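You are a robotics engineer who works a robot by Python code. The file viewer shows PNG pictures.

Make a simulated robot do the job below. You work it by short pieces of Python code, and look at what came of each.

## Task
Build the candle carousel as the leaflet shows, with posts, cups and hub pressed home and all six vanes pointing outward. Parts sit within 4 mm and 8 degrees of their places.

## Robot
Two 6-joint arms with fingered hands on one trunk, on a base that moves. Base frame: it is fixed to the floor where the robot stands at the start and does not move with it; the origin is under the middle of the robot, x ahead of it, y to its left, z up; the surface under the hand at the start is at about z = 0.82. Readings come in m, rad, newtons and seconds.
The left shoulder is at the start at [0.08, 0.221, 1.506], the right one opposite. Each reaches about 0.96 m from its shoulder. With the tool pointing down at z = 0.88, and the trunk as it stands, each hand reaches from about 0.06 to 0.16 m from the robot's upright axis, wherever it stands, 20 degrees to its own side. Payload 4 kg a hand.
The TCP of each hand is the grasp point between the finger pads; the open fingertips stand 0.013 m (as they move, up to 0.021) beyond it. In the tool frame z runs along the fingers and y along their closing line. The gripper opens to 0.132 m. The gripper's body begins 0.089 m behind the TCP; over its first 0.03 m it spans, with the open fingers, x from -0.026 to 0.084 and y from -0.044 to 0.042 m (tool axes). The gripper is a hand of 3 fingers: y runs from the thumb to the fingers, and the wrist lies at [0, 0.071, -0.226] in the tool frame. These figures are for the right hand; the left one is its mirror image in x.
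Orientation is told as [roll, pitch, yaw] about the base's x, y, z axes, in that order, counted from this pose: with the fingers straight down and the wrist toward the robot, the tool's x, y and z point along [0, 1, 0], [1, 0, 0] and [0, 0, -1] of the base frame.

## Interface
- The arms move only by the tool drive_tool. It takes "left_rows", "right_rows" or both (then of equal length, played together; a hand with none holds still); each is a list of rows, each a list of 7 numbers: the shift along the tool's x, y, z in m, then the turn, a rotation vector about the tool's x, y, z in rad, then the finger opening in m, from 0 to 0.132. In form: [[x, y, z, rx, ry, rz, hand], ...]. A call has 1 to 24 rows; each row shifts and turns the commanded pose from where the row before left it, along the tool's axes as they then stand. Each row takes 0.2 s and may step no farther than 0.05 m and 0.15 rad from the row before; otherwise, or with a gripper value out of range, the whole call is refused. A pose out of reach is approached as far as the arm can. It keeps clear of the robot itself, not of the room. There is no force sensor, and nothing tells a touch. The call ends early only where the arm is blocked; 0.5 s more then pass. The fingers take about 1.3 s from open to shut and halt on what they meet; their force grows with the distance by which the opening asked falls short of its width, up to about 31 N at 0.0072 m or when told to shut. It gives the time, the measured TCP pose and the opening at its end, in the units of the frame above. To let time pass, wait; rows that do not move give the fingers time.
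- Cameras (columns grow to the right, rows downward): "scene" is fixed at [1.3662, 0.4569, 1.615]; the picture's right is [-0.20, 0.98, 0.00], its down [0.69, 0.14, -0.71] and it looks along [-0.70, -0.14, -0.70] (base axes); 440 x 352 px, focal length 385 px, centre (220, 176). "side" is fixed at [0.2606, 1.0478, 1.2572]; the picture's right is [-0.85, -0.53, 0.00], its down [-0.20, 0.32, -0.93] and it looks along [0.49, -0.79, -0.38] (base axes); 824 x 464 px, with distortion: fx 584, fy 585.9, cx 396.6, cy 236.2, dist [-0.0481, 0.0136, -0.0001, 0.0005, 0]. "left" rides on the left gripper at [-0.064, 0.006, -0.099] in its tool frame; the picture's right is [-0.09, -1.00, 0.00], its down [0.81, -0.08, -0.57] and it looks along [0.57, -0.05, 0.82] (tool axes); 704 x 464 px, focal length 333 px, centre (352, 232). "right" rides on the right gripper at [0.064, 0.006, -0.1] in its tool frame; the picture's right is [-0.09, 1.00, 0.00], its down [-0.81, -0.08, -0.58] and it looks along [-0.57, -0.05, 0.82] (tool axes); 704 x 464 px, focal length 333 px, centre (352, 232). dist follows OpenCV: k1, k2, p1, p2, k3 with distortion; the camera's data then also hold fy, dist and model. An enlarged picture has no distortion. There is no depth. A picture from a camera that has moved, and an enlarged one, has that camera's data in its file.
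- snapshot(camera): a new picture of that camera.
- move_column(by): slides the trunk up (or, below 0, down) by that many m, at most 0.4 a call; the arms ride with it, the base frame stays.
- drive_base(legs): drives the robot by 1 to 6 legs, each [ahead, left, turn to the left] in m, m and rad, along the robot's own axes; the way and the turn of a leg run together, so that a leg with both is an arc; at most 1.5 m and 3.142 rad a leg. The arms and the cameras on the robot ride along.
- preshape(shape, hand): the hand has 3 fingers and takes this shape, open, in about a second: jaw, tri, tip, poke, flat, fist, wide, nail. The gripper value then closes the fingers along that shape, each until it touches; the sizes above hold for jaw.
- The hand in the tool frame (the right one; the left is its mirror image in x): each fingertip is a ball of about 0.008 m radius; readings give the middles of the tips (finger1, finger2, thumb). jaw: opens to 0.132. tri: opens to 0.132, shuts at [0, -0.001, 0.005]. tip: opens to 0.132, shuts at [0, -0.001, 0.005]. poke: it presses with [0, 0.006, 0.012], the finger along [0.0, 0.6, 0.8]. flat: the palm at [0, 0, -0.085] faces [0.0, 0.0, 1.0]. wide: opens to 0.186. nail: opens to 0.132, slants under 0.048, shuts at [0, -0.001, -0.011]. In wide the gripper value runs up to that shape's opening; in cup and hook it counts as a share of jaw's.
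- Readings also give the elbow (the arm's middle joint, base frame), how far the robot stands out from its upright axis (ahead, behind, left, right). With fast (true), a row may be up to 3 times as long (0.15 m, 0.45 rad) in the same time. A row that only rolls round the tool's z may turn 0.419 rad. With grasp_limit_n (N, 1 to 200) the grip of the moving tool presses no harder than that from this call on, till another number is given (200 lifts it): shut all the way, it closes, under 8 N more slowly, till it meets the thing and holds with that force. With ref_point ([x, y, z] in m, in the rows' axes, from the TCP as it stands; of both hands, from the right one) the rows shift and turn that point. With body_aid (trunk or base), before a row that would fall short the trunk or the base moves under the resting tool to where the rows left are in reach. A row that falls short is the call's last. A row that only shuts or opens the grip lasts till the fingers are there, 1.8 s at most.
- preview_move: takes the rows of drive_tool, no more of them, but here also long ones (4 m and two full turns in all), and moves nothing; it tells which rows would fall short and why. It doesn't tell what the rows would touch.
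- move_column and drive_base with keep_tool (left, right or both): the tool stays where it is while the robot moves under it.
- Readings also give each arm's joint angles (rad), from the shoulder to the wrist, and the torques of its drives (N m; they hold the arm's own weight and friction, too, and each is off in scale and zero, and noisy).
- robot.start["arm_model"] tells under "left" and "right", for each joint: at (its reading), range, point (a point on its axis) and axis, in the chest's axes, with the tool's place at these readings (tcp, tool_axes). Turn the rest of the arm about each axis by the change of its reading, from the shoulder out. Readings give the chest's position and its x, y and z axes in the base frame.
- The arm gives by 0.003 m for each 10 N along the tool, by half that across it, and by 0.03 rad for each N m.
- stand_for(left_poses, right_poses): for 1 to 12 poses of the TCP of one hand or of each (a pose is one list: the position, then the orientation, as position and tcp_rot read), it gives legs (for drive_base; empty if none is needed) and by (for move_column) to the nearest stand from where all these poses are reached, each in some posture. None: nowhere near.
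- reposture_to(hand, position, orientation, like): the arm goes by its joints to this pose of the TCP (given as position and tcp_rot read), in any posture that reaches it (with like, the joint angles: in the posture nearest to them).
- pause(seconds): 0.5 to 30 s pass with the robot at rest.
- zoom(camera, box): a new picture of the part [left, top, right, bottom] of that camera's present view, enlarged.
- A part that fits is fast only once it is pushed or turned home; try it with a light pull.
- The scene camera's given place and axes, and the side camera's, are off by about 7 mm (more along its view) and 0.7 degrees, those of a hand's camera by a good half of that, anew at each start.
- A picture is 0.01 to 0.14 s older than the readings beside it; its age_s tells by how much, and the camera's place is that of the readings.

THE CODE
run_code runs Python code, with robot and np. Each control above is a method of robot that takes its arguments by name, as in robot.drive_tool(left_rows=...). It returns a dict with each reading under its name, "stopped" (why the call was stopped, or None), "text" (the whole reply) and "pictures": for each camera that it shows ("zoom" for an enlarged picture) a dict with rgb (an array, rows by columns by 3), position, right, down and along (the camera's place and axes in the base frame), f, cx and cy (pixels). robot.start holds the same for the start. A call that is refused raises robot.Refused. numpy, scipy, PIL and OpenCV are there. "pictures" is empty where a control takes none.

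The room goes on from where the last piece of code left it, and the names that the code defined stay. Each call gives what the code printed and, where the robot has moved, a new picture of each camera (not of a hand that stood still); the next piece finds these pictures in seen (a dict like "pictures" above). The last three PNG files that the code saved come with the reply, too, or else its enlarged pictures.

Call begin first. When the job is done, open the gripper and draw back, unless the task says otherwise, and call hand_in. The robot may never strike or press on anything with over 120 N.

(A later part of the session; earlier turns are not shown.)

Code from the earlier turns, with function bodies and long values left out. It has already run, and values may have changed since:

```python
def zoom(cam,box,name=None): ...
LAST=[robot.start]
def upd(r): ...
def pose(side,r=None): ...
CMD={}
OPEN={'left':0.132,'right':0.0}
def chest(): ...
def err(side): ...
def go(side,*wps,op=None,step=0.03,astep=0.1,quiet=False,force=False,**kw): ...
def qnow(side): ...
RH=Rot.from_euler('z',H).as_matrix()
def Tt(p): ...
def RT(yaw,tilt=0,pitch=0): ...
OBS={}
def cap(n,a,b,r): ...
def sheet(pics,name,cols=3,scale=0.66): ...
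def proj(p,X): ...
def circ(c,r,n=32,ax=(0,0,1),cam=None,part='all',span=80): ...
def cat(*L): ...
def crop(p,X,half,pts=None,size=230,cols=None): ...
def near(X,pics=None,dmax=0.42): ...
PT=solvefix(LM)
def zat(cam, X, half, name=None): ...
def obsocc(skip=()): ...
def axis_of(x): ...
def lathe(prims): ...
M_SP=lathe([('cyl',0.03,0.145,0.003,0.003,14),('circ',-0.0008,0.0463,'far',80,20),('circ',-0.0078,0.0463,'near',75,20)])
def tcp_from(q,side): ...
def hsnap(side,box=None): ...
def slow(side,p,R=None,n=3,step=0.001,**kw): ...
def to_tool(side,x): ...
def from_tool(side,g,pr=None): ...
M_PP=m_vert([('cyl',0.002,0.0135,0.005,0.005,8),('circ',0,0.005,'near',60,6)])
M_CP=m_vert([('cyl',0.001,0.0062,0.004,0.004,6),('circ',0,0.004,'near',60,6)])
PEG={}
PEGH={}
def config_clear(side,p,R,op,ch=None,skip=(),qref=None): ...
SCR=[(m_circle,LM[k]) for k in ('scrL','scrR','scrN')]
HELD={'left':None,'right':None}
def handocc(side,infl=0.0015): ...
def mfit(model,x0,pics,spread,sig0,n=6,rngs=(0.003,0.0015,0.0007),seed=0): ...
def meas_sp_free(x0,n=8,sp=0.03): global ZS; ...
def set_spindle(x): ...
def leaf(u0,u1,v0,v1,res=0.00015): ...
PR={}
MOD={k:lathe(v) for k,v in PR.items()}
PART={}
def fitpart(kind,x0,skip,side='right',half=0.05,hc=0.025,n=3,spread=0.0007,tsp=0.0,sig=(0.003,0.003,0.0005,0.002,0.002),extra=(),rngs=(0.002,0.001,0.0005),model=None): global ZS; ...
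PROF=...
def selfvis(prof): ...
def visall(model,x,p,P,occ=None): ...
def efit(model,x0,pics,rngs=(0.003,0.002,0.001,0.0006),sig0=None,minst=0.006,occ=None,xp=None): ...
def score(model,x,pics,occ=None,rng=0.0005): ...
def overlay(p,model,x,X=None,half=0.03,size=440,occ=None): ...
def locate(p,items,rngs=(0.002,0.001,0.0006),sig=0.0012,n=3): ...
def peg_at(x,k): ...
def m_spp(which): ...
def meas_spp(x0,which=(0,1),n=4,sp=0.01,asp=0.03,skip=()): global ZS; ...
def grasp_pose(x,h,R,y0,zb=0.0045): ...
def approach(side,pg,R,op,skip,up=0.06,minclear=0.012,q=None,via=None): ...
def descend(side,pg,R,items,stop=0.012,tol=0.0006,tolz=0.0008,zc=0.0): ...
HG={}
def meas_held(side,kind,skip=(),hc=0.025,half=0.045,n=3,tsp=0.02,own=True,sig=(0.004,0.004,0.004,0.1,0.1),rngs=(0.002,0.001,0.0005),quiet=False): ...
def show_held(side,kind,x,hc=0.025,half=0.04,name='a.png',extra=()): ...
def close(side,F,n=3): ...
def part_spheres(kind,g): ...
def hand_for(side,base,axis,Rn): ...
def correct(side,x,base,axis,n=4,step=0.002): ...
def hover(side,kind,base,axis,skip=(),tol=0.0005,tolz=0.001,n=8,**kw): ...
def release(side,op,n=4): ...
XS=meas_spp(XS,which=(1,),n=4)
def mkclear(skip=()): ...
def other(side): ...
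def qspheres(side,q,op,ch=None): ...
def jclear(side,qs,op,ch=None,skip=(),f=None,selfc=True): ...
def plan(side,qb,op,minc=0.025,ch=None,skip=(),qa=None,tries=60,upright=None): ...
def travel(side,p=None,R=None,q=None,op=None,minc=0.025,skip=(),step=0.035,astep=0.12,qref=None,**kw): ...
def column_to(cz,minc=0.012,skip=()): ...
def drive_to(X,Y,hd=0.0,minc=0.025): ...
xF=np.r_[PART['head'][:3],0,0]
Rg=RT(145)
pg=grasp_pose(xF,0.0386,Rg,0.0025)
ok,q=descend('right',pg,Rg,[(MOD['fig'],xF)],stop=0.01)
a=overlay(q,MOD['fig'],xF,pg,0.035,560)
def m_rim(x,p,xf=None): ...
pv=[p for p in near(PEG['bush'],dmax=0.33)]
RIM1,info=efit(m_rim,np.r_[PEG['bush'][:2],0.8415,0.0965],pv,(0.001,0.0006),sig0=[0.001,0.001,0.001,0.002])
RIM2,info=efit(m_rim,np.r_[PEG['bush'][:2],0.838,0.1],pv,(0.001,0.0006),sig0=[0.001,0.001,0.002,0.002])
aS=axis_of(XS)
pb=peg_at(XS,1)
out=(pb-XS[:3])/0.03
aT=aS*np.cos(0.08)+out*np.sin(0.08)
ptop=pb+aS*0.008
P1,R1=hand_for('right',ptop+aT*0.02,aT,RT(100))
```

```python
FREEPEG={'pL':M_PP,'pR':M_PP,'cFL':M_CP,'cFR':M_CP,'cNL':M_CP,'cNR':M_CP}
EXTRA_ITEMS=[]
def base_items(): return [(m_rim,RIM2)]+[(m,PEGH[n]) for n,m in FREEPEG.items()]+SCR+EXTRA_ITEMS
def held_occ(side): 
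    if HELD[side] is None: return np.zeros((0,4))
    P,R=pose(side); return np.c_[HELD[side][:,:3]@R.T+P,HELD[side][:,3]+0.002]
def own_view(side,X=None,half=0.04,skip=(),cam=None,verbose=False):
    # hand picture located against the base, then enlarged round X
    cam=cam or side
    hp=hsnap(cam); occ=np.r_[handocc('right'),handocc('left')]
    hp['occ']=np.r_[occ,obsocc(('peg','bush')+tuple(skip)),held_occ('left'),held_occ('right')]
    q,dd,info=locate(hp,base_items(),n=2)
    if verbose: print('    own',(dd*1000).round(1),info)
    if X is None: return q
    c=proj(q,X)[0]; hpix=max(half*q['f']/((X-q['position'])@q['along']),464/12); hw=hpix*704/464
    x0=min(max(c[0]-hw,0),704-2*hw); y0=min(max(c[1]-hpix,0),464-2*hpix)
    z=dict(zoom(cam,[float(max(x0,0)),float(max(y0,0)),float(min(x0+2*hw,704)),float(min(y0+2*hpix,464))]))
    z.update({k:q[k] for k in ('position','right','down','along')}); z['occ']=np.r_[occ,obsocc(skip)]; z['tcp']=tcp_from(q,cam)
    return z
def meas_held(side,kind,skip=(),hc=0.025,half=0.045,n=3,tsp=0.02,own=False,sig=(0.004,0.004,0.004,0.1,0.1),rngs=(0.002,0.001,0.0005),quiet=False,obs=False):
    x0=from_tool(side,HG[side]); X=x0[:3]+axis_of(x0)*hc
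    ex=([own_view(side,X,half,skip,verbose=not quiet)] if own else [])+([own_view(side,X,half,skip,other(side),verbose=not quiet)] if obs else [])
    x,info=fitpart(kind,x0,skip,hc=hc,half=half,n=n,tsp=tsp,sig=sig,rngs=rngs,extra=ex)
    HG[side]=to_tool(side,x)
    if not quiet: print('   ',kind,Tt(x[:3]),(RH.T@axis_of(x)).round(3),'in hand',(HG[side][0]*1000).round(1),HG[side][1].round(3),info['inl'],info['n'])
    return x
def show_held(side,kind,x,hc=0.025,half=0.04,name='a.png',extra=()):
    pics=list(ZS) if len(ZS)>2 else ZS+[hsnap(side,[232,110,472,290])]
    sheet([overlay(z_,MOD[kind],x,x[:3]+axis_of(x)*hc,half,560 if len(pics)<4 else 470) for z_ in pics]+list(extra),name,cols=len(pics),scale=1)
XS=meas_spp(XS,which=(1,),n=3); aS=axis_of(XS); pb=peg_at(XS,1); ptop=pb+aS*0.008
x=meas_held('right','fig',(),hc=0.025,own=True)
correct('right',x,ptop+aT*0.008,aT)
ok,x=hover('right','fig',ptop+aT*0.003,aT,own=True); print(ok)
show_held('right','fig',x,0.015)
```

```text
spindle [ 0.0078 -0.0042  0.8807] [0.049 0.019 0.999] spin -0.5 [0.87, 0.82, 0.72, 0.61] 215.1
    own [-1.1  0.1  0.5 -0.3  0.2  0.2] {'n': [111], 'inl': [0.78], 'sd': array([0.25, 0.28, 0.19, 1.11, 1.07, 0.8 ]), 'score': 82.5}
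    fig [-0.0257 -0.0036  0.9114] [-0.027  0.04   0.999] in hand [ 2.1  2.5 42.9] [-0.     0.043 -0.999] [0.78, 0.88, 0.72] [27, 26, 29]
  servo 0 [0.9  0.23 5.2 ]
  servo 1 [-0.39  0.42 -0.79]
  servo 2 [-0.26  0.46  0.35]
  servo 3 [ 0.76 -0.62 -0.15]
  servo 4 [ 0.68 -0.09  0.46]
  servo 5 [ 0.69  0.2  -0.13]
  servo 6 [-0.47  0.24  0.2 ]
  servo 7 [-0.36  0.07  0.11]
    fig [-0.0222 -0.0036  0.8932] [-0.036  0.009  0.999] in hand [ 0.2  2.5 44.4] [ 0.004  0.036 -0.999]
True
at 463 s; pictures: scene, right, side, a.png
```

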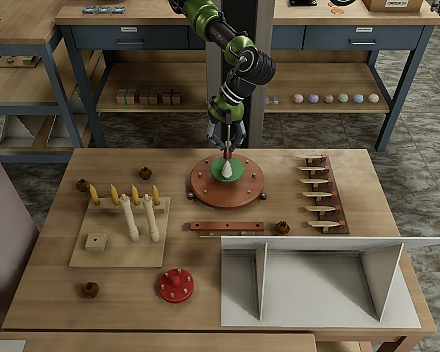

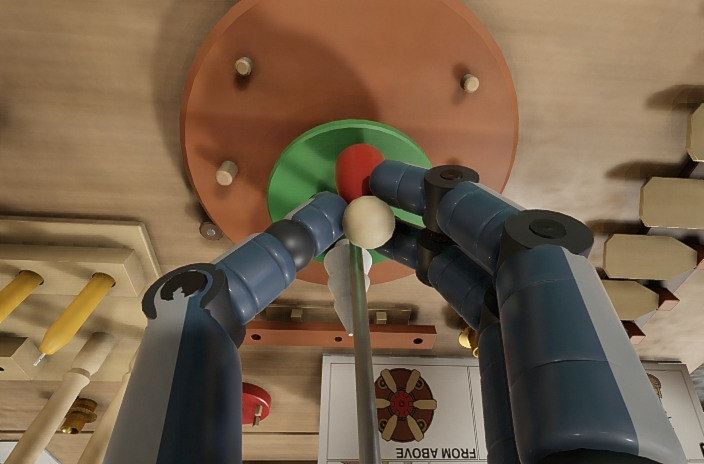

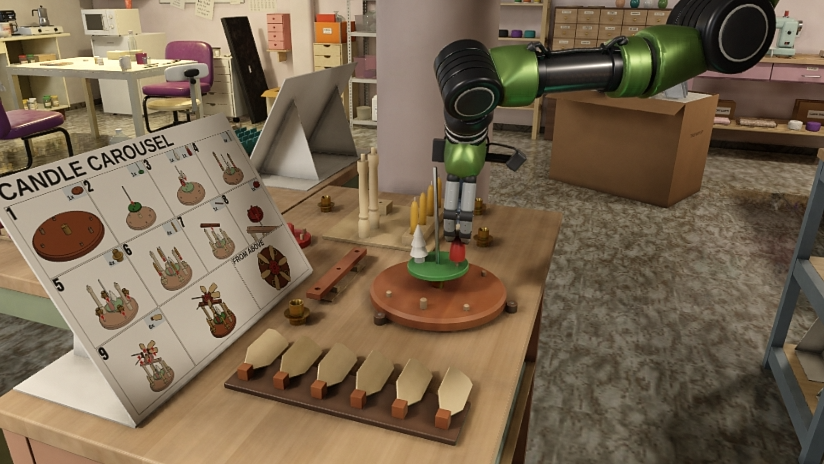

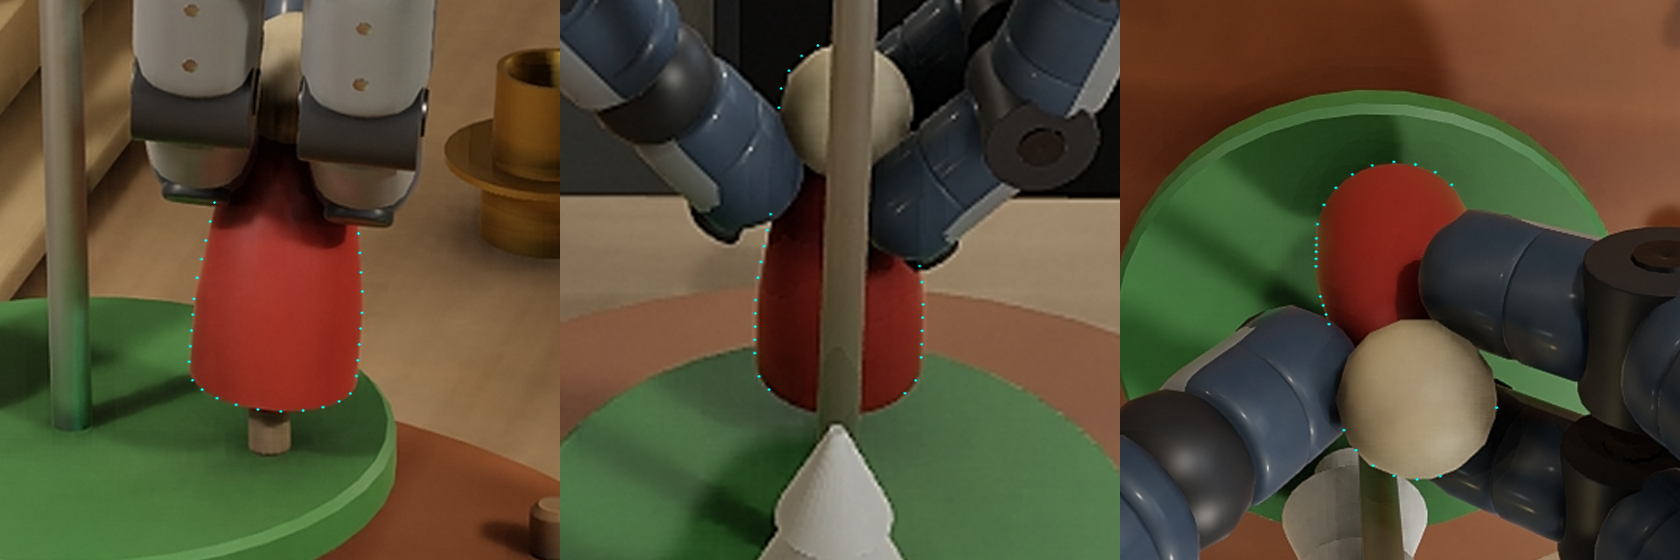

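```python
for d in (0.006,0.0035):
    slow('right',CMD['right'][0]-aS*d,step=0.0008); x=meas_held('right','fig',('spindle_d',),own=True); print('rel to peg base',(RH.T@(x[:3]-pb)*1000).round(2),err('right')[0].round(1))
show_held('right','fig',x,0.015)
XS2=meas_spp(XS,which=(),n=3,asp=0.0); print('rel',(RH.T@(x[:3]-peg_at(XS2,1))*1000).round(2))
```

```text
own [-0.6 -0.5  0.3 -1.  -0.6  1.4] {'n': [112], 'inl': [0.82], 'sd': array([0.24, 0.49, 0.2 , 2.16, 1.18, 0.93]), 'score': 89.3}
    fig [-0.0226 -0.0035  0.8879] [-0.043  0.006  0.999] in hand [ 1.1  1.8 43.3] [ 0.011  0.035 -0.999] [0.86, 0.41, 0.78] [28, 22, 27]
rel to peg base [-0.41  0.39  5.81] [-2.4  0.8  2.2]
    own [-1.1 -0.  -1.8  0.4 -0.5  1.2] {'n': [103], 'inl': [0.62], 'sd': array([0.27, 0.31, 0.24, 1.25, 1.27, 1.3 ]), 'score': 65.4}
    fig [-0.0233 -0.0042  0.8844] [-0.033  0.015  0.999] in hand [ 2.1  3.2 44.3] [-0.     0.042 -0.999] [0.86, 0.5, 0.52] [29, 22, 27]
rel to peg base [-1.15 -0.34  2.31] [-1.4 -0.9  3.2]
   spindle [ 0.0073 -0.0045  0.8809] [ 0.022 -0.     1.   ] spin -0.5 [0.73, 0.8, 0.54, 0.67] 166.2
rel [-0.64 -0.03  2.86]
at 466 s; pictures: scene, right, side, a.png
```

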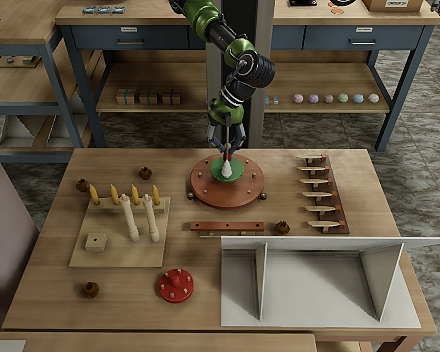

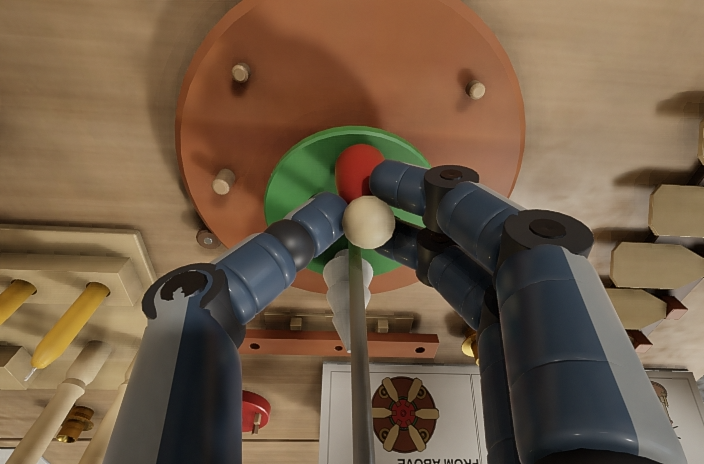

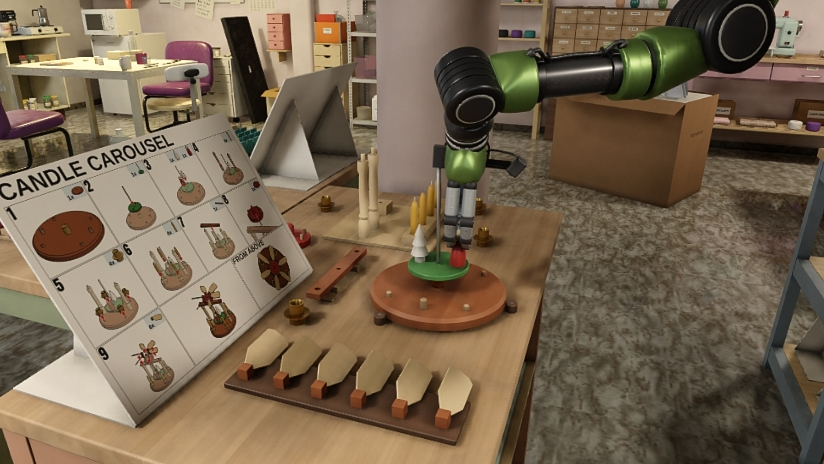

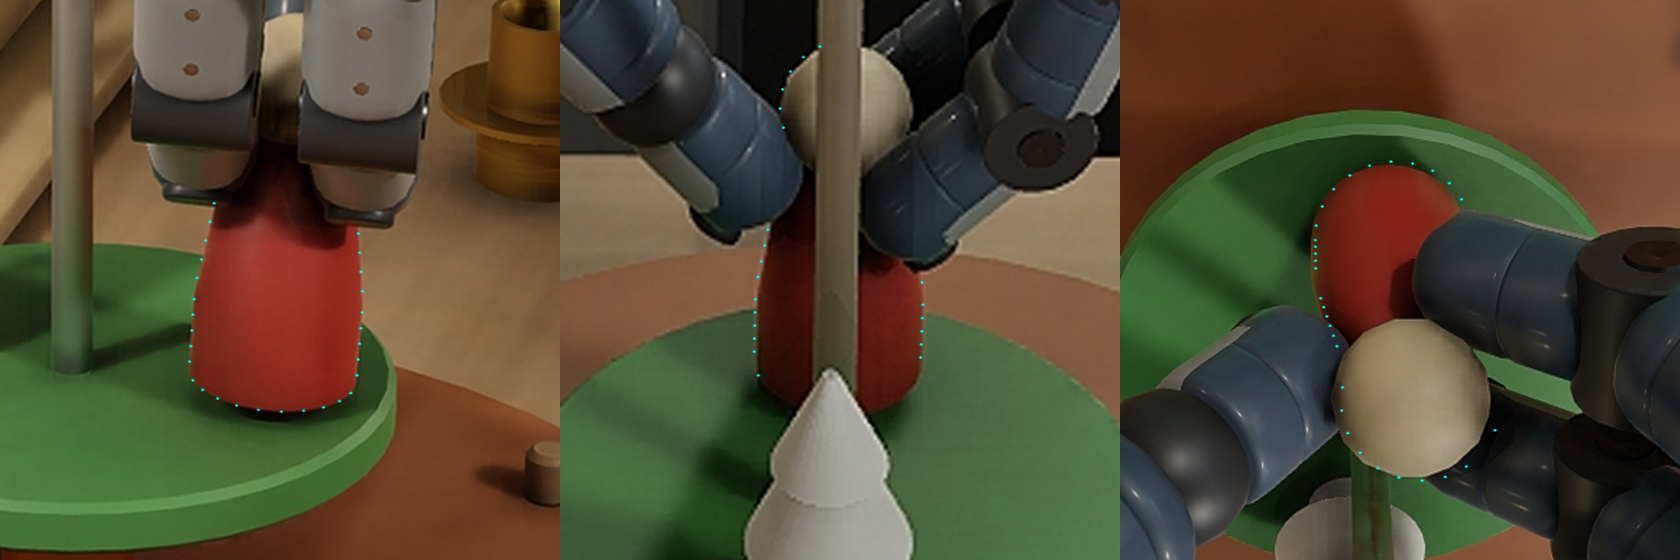

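```python
slow('right',CMD['right'][0]+[0,0,-0.0015],step=0.0005)
release('right',0.032,4)
R=CMD['right'][1]; go('right',(CMD['right'][0]-R[:,2]*0.032+out*0.003,None),step=0.003,quiet=True)
go('right',(CMD['right'][0]+[0,0,0.015]+out*0.05,None),step=0.008)
def meas_top(n=6):
    # spindle, tree and figure together
    global XS,ZS
    def m(x,p,xf=None): return cat(M_SP(x[:5],p),MOD['tree'](np.r_[peg_at(x,0),x[3:5]],p),MOD['fig'](np.r_[peg_at(x,1),x[3:5]],p))
    occ=np.r_[handocc('right'),handocc('left'),obsocc(('bush','peg','spindle','tree','fig'))]
    ZS=[zat('side',XS[:3]+[0,0,0.05],0.1),zat('scene',XS[:3]+[0,0,0.05],0.1),zat('side',XS[:3]+[0,0,0.02],0.045),zat('scene',XS[:3]+[0,0,0.02],0.05)]
    for z_ in ZS: z_['occ']=occ
    best=None
    for t in ((XS[3],XS[4]),(0,0),(-0.05,-0.01),(0.05,0.01),(-0.01,0.05),(0.01,-0.05))[:n]:
        x0=np.r_[PEG['bush'][:2]+np.array(t)*0.028,XS[2],t,XS[5]]
        try: x,info=efit(m,x0,ZS,(0.004,0.002,0.0007),[0.002,0.002,0.003,0.1,0.1,0.3])
        except Exception: continue
        s=score(m,x,ZS)
        if best is None or s>best[0]: best=(s,x,info)
    XS=best[1]; print('   spindle',Tt(XS[:3]),(RH.T@axis_of(XS)).round(3),'spin',np.degrees(XS[5]).round(1),best[2]['inl'],round(best[0])); set_spindle(XS)
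    cap('tree',peg_at(XS,0)+axis_of(XS)*0.012,peg_at(XS,0)+axis_of(XS)*0.048,0.0135); cap('fig',peg_at(XS,1)+axis_of(XS)*0.01,peg_at(XS,1)+axis_of(XS)*0.045,0.012)
    return m
m=meas_top()
for k,kind in ((0,'tree'),(1,'fig')):
    zz=list(ZS); xt,info=mfit(MOD[kind],np.r_[peg_at(XS,k),XS[3:5]],ZS[2:],np.array([.0007]*3+[.02]*2),(0.003,0.003,0.003,0.1,0.1),n=3,rngs=(0.002,0.001,0.0005)); print(kind,'rel',(RH.T@(xt[:3]-peg_at(XS,k))*1000).round(2),(RH.T@axis_of(xt)).round(3),info['inl'])
sheet([overlay(z_,m,XS,XS[:3]+[0,0,0.02],0.055,600) for z_ in ZS[2:]],'a.png',cols=2,scale=1)
```

```text
right at [0.5461 0.3004 0.9739] err mm/deg [-3.67  0.62  0.29] [ 0.03 -0.17  0.01] open 0.0313
   spindle [ 0.0064 -0.0044  0.8805] [0.015 0.002 1.   ] spin -1.2 [0.68, 0.7, 0.5, 0.69] 474
tree rel [0.   0.04 0.29] [0.017 0.001 1.   ] [0.82, 0.79]
fig rel [-0.24 -0.46 -0.47] [0.016 0.02  1.   ] [0.75, 0.66]
at 475 s; pictures: scene, right, side, a.png
```

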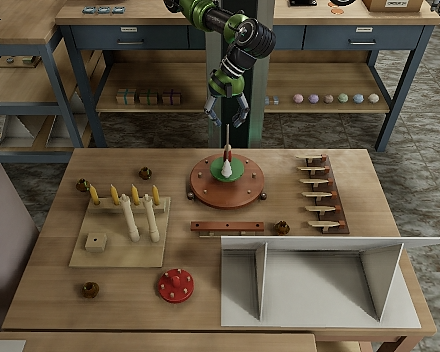

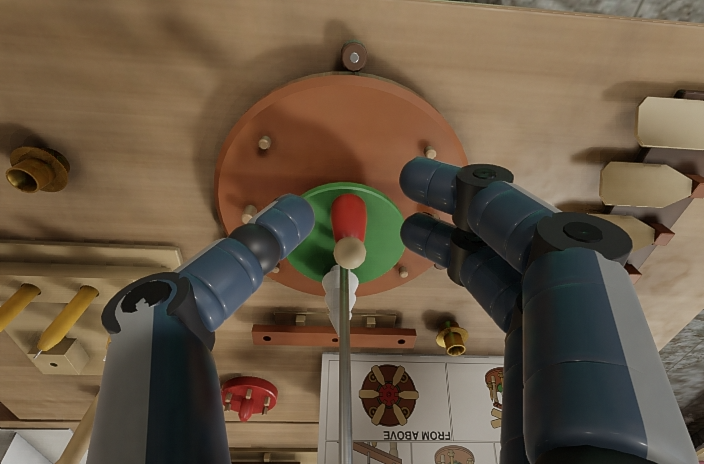

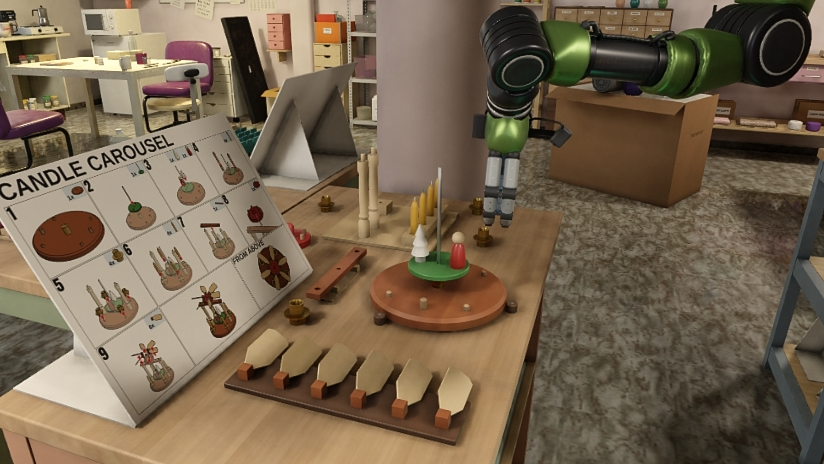

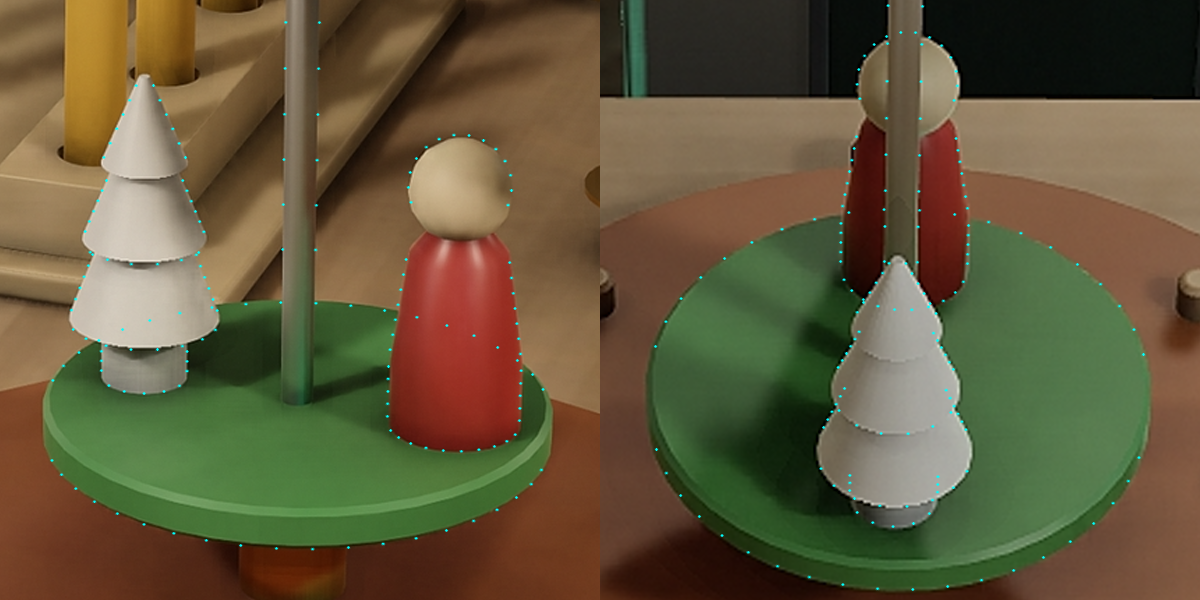

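```python
ims=[]
for n in ('post1','post2'):
    x,info=fitpart('post',np.r_[PT[n][:2],0.8275,0,0],(n,),hc=0.08,half=0.095,sig=(0.003,0.003,0.001,0.02,0.02)); PART[n]=x; print(n,Tt(x[:3]),x[3:],info['inl'],info['n'])
    ims+=[overlay(z_,MOD['post'],x,x[:3]+[0,0,0.08],0.095,450) for z_ in ZS]
sheet(ims,'a.png',cols=4,scale=1)
c,h=chest()
for cz in (1.45,1.5):
    ch=(np.r_[c[:2],cz],h)
    for yaw in (130,145,160):
        R=RT(yaw,0,-3); qr=np.array([0,0.6,0,1,-0.3,-1.3,-2.5]); print(cz,yaw)
        for nm,p in (('pick1',PART['post1'][:3]),('lift',PART['post1'][:3]+[0,0,0.05]),('pL',PEG['pL']),('pL+',PEG['pL']+[0,0,0.04]),('pR',PEG['pR']),('pR+',PEG['pR']+[0,0,0.04])):
            print('    ',nm,config_clear('right',p+[0,0,0.1455],R,0.034,ch,('post1',),qr))
```

```text
post1 [ 0.2096 -0.1813  0.8275] [-0.0013  0.0002] [0.98, 0.94] [66, 66]
post2 [ 0.2104 -0.2313  0.8275] [-0.0014  0.0002] [1.0, 0.97] [38, 64]
1.45 130
     pick1 (array([-0.08,  0.76,  0.  ,  0.9 , -0.54, -1.3 , -2.14]), [('post2', 0.011), ('w1', 0.079), ('w2', 0.101)])
     lift (array([-0.08,  0.77,  0.  ,  1.03, -0.52, -1.42, -2.21]), [('post2', 0.027), ('w1', 0.115), ('w2', 0.131)])
     pL (array([-0.62,  0.43,  0.  ,  1.51, -0.67, -1.83, -1.86]), [('spindle', 0.029), ('tree', 0.059), ('fig', 0.071)])
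     pL+ (array([-0.62,  0.46,  0.  ,  1.58, -0.69, -1.91, -1.93]), [('spindle', 0.039), ('tree', 0.09), ('fig', 0.1)])
     pR (array([-0.34,  0.25,  0.  ,  1.78, -0.61, -1.75, -2.12]), [('spindle', 0.026), ('fig', 0.06), ('tree', 0.061)])
     pR+ (array([-0.34,  0.29,  0.  ,  1.85, -0.62, -1.83, -2.19]), [('spindle', 0.032), ('tree', 0.092), ('fig', 0.093)])
1.45 145
     pick1 (array([-0.06,  0.72,  0.  ,  0.98, -0.42, -1.2 , -2.41]), [('post2', 0.02), ('w1', 0.077), ('w2', 0.096)])
     lift (array([-0.06,  0.74,  0.  ,  1.1 , -0.4 , -1.33, -2.47]), [('post2', 0.032), ('w1', 0.113), ('w2', 0.127)])
     pL (array([-0.61,  0.39,  0.  ,  1.58, -0.61, -1.7 , -2.08]), [('spindle', 0.043), ('tree', 0.061), ('fig', 0.076)])
     pL+ (array([-0.61,  0.43,  0.  ,  1.64, -0.62, -1.78, -2.14]), [('spindle', 0.048), ('tree', 0.092), ('fig', 0.104)])
     pR (array([-0.32,  0.22,  0.  ,  1.83, -0.51, -1.62, -2.34]), [('spindle', 0.036), ('fig', 0.06), ('tree', 0.066)])
     pR+ (array([-0.32,  0.26,  0.  ,  1.89, -0.51, -1.72, -2.39]), [('spindle', 0.039), ('fig', 0.093), ('tree', 0.095)])
1.45 160
     pick1 (array([-0.04,  0.69,  0.  ,  1.03, -0.26, -1.13, -2.71]), [('post2', 0.028), ('w1', 0.076), ('w2', 0.091)])
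     lift (array([-0.04,  0.71,  0.  ,  1.15, -0.25, -1.26, -2.74]), [('post2', 0.038), ('w1', 0.113), ('w2', 0.124)])
     pL (array([-0.6 ,  0.36,  0.  ,  1.63, -0.51, -1.58, -2.3 ]), [('spindle', 0.051), ('tree', 0.066), ('fig', 0.073)])
     pL+ (array([-0.6 ,  0.39,  0.  ,  1.7 , -0.51, -1.67, -2.35]), [('spindle', 0.057), ('tree', 0.095), ('fig', 0.102)])
     pR (array([-0.3 ,  0.19,  0.  ,  1.86, -0.38, -1.52, -2.57]), [('spindle', 0.047), ('fig', 0.062), ('tree', 0.071)])
     pR+ (array([-0.3 ,  0.24,  0.  ,  1.93, -0.38, -1.63, -2.61]), [('spindle', 0.048), ('fig', 0.094), ('tree', 0.099)])
1.5 130
     pick1 (array([-0.08,  0.79,  0.  ,  0.71, -0.57, -1.16, -2.04]), [('post2', 0.011), ('w1', 0.079), ('w2', 0.101)])
     lift (array([-0.08,  0.76,  0.  ,  0.9 , -0.54, -1.3 , -2.14]), [('post2', 0.027), ('w1', 0.115), ('w2', 0.131)])
     pL (array([-0.62,  0.4 ,  0.  ,  1.41, -0.65, -1.72, -1.78]), [('spindle', 0.029), ('tree', 0.059), ('fig', 0.071)])
     pL+ (array([-0.62,  0.42,  0.  ,  1.5 , -0.66, -1.81, -1.84]), [('spindle', 0.039), ('tree', 0.09), ('fig', 0.1)])
     pR (array([-0.34,  0.22,  0.  ,  1.68, -0.6 , -1.63, -2.04]), [('spindle', 0.026), ('fig', 0.06), ('tree', 0.061)])
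     pR+ (array([-0.34,  0.24,  0.  ,  1.76, -0.61, -1.72, -2.11]), [('spindle', 0.032), ('tree', 0.092), ('fig', 0.093)])
1.5 145
     pick1 (array([-0.06,  0.73,  0.  ,  0.81, -0.45, -1.06, -2.34]), [('post2', 0.02), ('w1', 0.077), ('w2', 0.096)])
     lift (array([-0.06,  0.72,  0.  ,  0.98, -0.42, -1.2 , -2.41]), [('post2', 0.032), ('w1', 0.113), ('w2', 0.127)])
     pL (array([-0.61,  0.36,  0.  ,  1.47, -0.6 , -1.59, -2.  ]), [('spindle', 0.043), ('tree', 0.061), ('fig', 0.076)])
     pL+ (array([-0.61,  0.38,  0.  ,  1.56, -0.61, -1.68, -2.06]), [('spindle', 0.048), ('tree', 0.092), ('fig', 0.104)])
     pR (array([-0.32,  0.18,  0.  ,  1.73, -0.51, -1.5 , -2.27]), [('spindle', 0.036), ('fig', 0.06), ('tree', 0.066)])
     pR+ (array([-0.32,  0.21,  0.  ,  1.81, -0.51, -1.6 , -2.33]), [('spindle', 0.039), ('fig', 0.093), ('tree', 0.095)])
1.5 160
     pick1 (array([-0.04,  0.7 ,  0.  ,  0.88, -0.28, -0.99, -2.66]), [('post2', 0.028), ('w1', 0.076), ('w2', 0.091)])
     lift (array([-0.04,  0.69,  0.  ,  1.03, -0.26, -1.13, -2.71]), [('post2', 0.038), ('w1', 0.113), ('w2', 0.124)])
     pL (array([-0.6 ,  0.32,  0.  ,  1.53, -0.52, -1.46, -2.23]), [('spindle', 0.051), ('tree', 0.066), ('fig', 0.073)])
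     pL+ (array([-0.6 ,  0.35,  0.  ,  1.61, -0.51, -1.55, -2.29]), [('spindle', 0.057), ('tree', 0.095), ('fig', 0.102)])
     pR (array([-0.3 ,  0.15,  0.  ,  1.76, -0.38, -1.39, -2.52]), [('spindle', 0.047), ('fig', 0.062), ('tree', 0.071)])
     pR+ (array([-0.3 ,  0.18,  0.  ,  1.84, -0.38, -1.5 , -2.56]), [('spindle', 0.048), ('fig', 0.094), ('tree', 0.099)])
at 475 s; pictures: a.png
```

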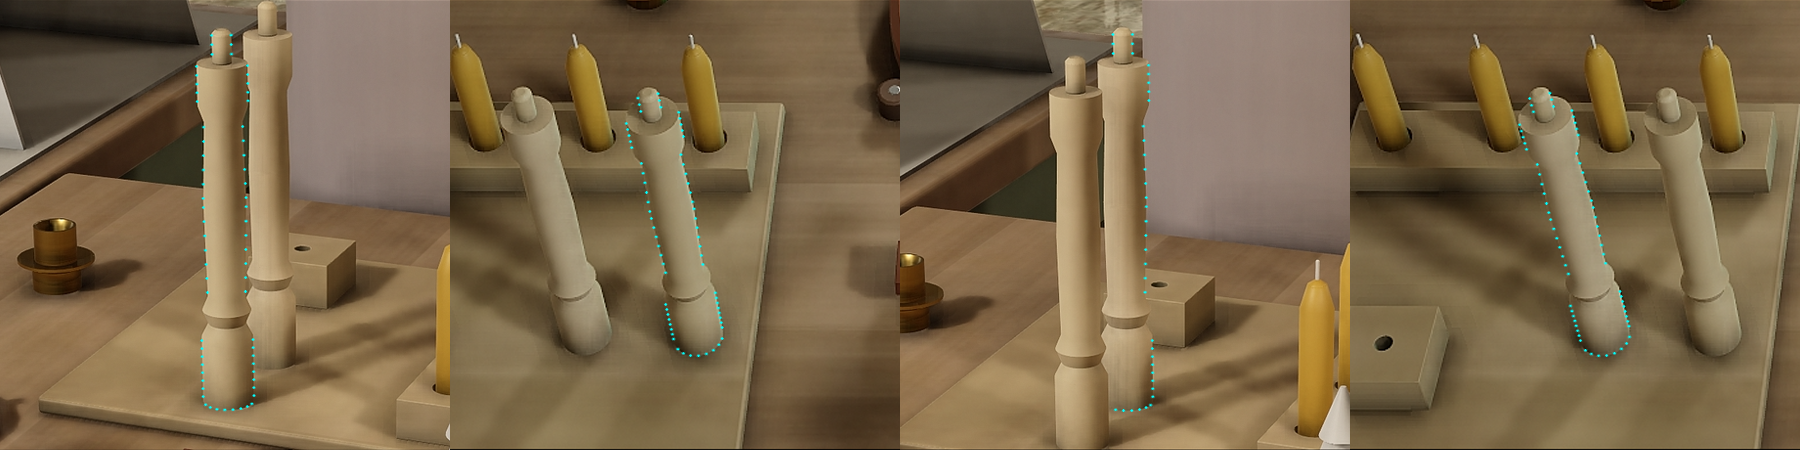

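```python
PR['post']=PR['post'][:6]+[('circ',0.15,0.0105,'far',75,10),('circ',0.15,0.0105,'near',70,8),('circ',0.1627,0.004,'far',80,7)]
MOD['post']=lathe(PR['post']); MOD['post'].vis=selfvis(PROF['post'])
xP=np.r_[PART['post1'][:3],0,0]; Rg=RT(155,0,-3); pg=grasp_pose(xP,0.141,Rg,0.0017)
go('right',(CMD['right'][0]+RH@[-0.0,-0.08,0.03],RT(115)),step=0.02)
travel('right',pg+[0,0,0.11],Rg,op=0.036,qref=np.array([0,0.6,0,1,-0.3,-1.3,-2.5]),minc=0.04,grasp_limit_n=200)
column_to(1.5)
ok,q=descend('right',pg,Rg,[(MOD['post'],xP)],stop=0.012); print(ok)
sheet([overlay(q,MOD['post'],xP,pg,0.035,600),zat('side',pg,0.04)],'a.png',cols=2,scale=1)
```

```text
right at [0.5575 0.2207 1.0062] err mm/deg [-7.37 -0.52  2.59] [0.13 0.02 0.22] open 0.0313
travel 2 clear 0.054 spindle
right at [0.8576 0.1808 1.0884] err mm/deg [-5.3  -1.32  5.45] [-0.01 -0.26  0.1 ] open 0.0347
column clear (0.016841343589612662, 'post1')
chest [0.094, 0.2503, 1.5031] [-0.754, 0.086]
    vis-read [-1.  -0.6  0.9] [0.9] [70]
  above [ 0.06 -0.12  0.7 ]
    vis-read [-1.6 -1.1  0.8] [0.96] [77]
  servo 0 [-1.17 -0.54  0.1 ]
    vis-read [ 0.4 -1.3  0.6] [0.93] [75]
  servo 1 [0.36 0.72 0.6 ]
    vis-read [-1.4 -1.2  0.9] [0.96] [75]
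  servo 2 [0.6  0.03 0.06]
    vis-read [-1.4 -1.3  1.2] [0.97] [77]
  servo 3 [-0.48 -0.64 -0.44]
    vis-read [ 0.2 -1.4  0.3] [0.95] [76]
  servo 4 [-0.34  0.37  0.6 ]
True
at 492 s; pictures: scene, right, left, side, a.png
```

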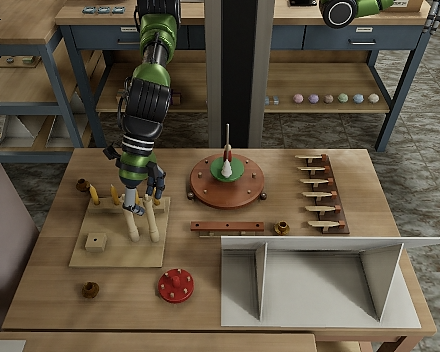

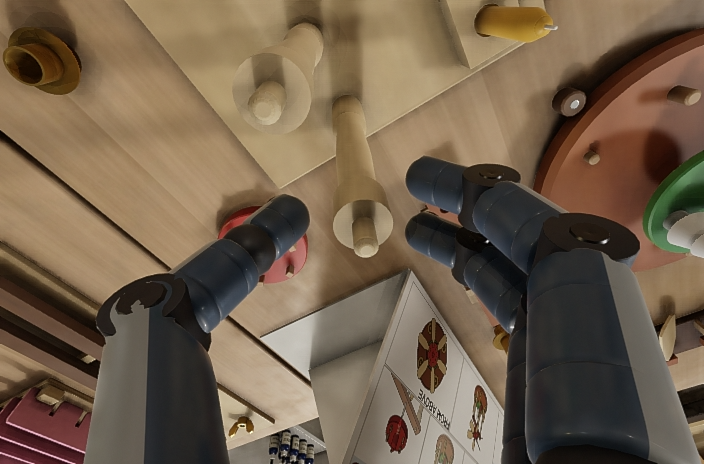

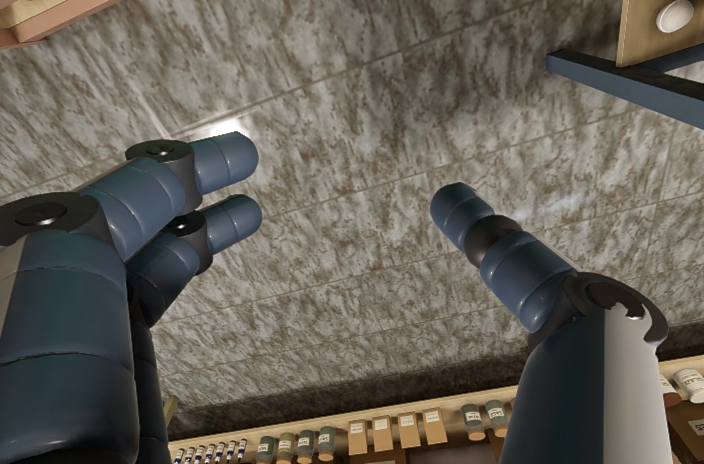

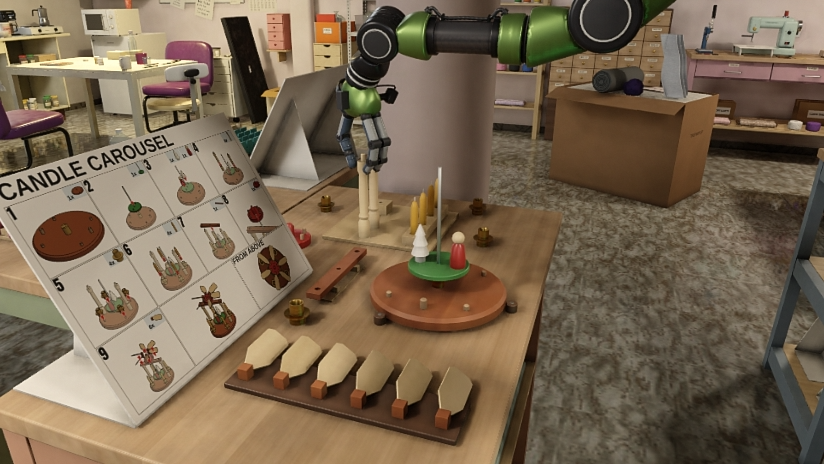

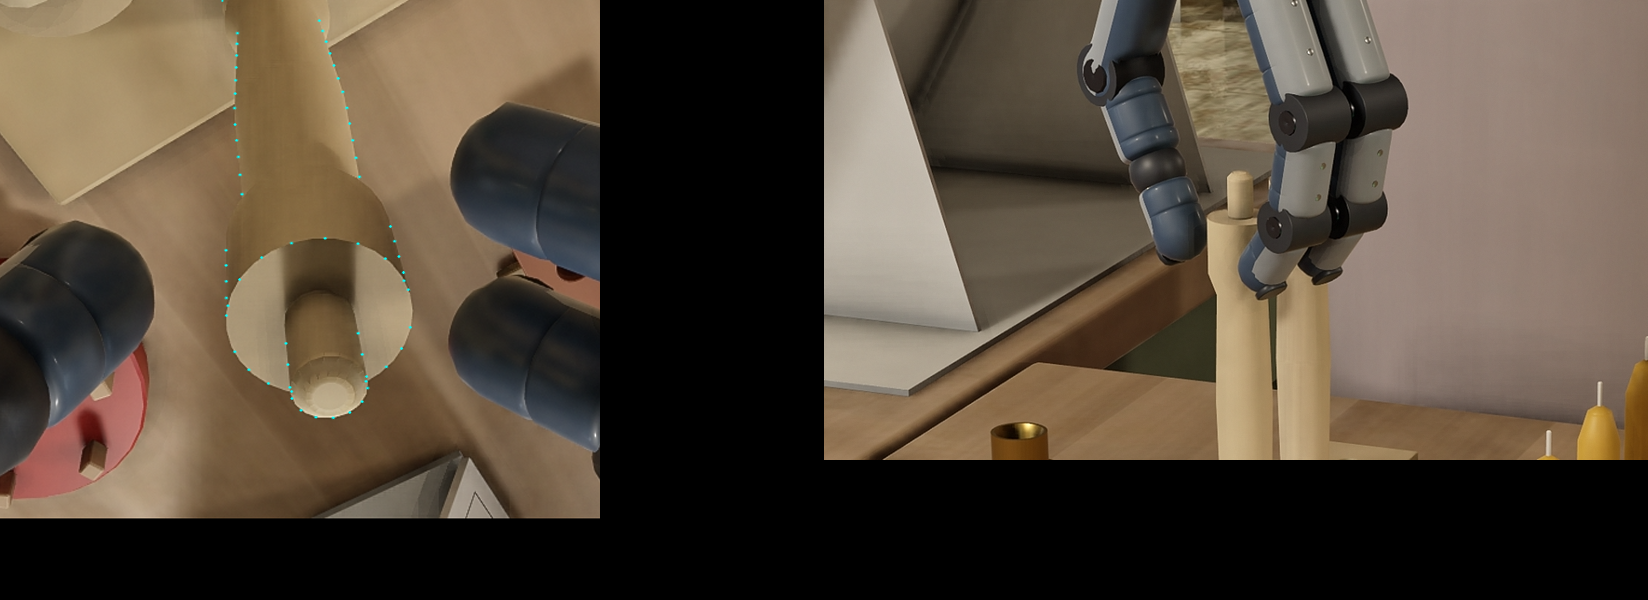

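```python
import inspect
print(pose('right'), OPEN, xP, pg)
```

```text
(array([0.8622, 0.1839, 0.9733]), array([[-0.2412, -0.9693, -0.0475],
       [-0.9705,  0.2409,  0.0118],
       [ 0.    ,  0.049 , -0.9988]])) {'left': 0.06, 'right': 0.036} [0.861  0.1826 0.8275 0.     0.    ] [0.8629 0.1821 0.9729]
at 492 s; pictures: none, as the robot has not moved
```

```python
HG['right']=to_tool('right',xP); close('right',6)
close('right',20)
x=meas_held('right','post',skip=('post1',),hc=0.08,half=0.095,own=False)
show_held('right','post',x,hc=0.08,half=0.095)
print(PROF['post'])
```

```text
closed 0.0107 [[0.0123, 0.0153, 0.0058], [-0.0122, 0.0137, 0.0052], [-0.0009, -0.0139, 0.0036]]
closed 0.0115 [[0.0122, 0.0147, 0.0056], [-0.0119, 0.013, 0.0058], [-0.0001, -0.0121, 0.0026]]
    post [ 0.2103 -0.1813  0.8286] [-0.022  0.004  1.   ] in hand [  0.7  -7.1 144.1] [ 0.006  0.072 -0.997] [0.96, 0.99] [52, 73]
([0, 0.03, 0.036, 0.042, 0.048, 0.09, 0.125, 0.132, 0.15, 0.1501, 0.164], [0.011, 0.011, 0.008, 0.0103, 0.008, 0.009, 0.008, 0.0105, 0.0105, 0.004, 0.004])
at 495 s; pictures: scene, right, side, a.png
```

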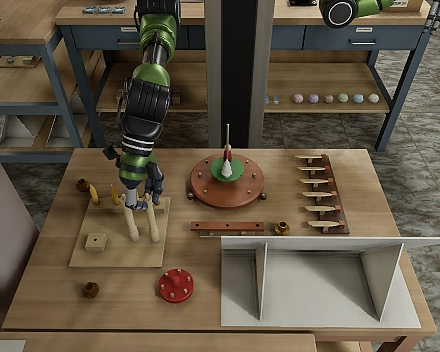

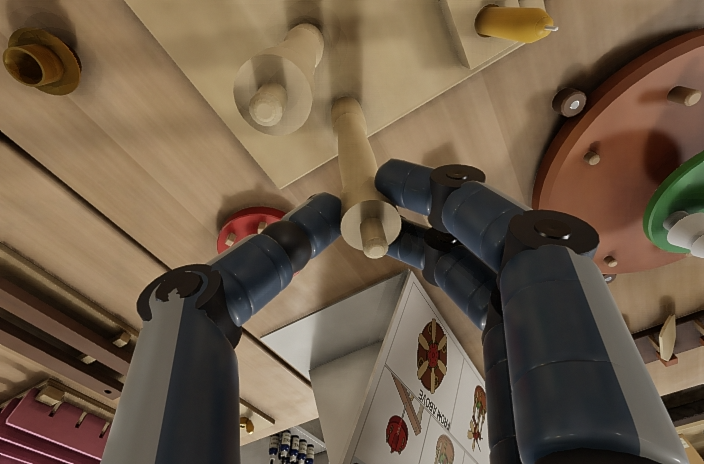

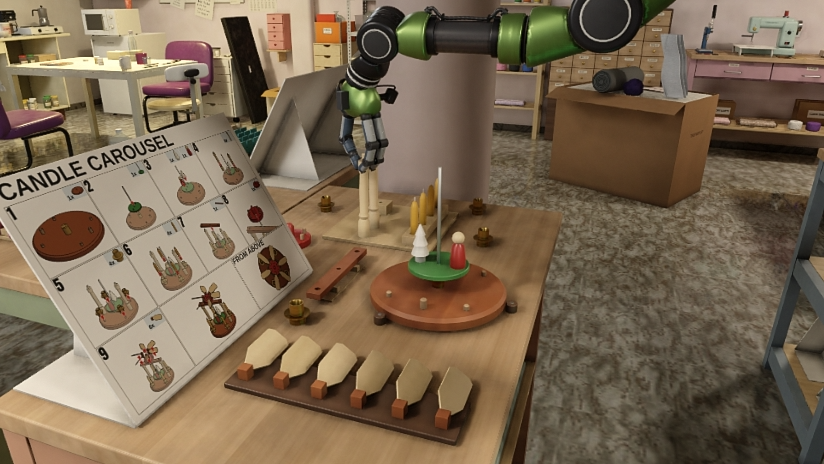

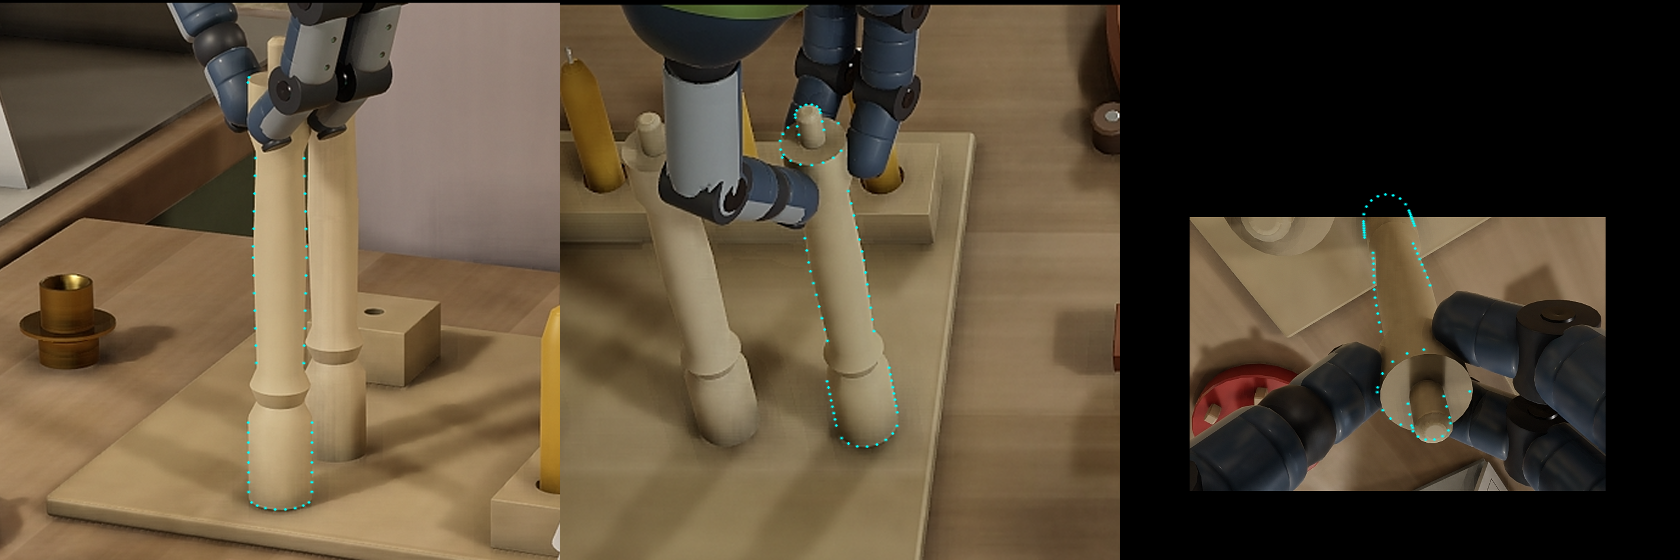

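```python
del OBS['post1']
slow('right',CMD['right'][0]+[0,0,0.02],step=0.002)
x=meas_held('right','post',hc=0.08,half=0.095,own=True)
slow('right',CMD['right'][0]+[0,0,0.035],step=0.005)
x=meas_held('right','post',hc=0.08,half=0.095,own=True)
print(LAST[0]['right_opening'],LAST[0]['right_fingertips'])
show_held('right','post',x,hc=0.08,half=0.095)
HELD['right']=part_spheres('post',HG['right'])
```

```text
own [-0.   0.  -0.3 -0.4 -0.3  0.9] {'n': [97], 'inl': [0.9], 'sd': array([0.41, 0.31, 0.51, 1.1 , 1.15, 1.04]), 'score': 83.9}
    post [ 0.212  -0.1816  0.8488] [-0.029  0.006  1.   ] in hand [ -0.1  -7.3 143.9] [ 0.008  0.079 -0.997] [0.67, 0.85, 0.82] [52, 71, 65]
    own [-0.3 -1.2  0.8  0.1  0.3  0.7] {'n': [107], 'inl': [0.88], 'sd': array([0.36, 0.38, 0.53, 1.06, 1.12, 0.98]), 'score': 90.8}
    post [ 0.2085 -0.18    0.8829] [-0.016 -0.003  1.   ] in hand [  0.3  -4.7 143.9] [ 0.01   0.06  -0.998] [1.0, 0.99, 0.9] [50, 73, 67]
0.0108 [[0.0122, 0.0147, 0.0056], [-0.0119, 0.013, 0.0058], [-0.0004, -0.0119, 0.0048]]
at 500 s; pictures: scene, right, side, a.png
```

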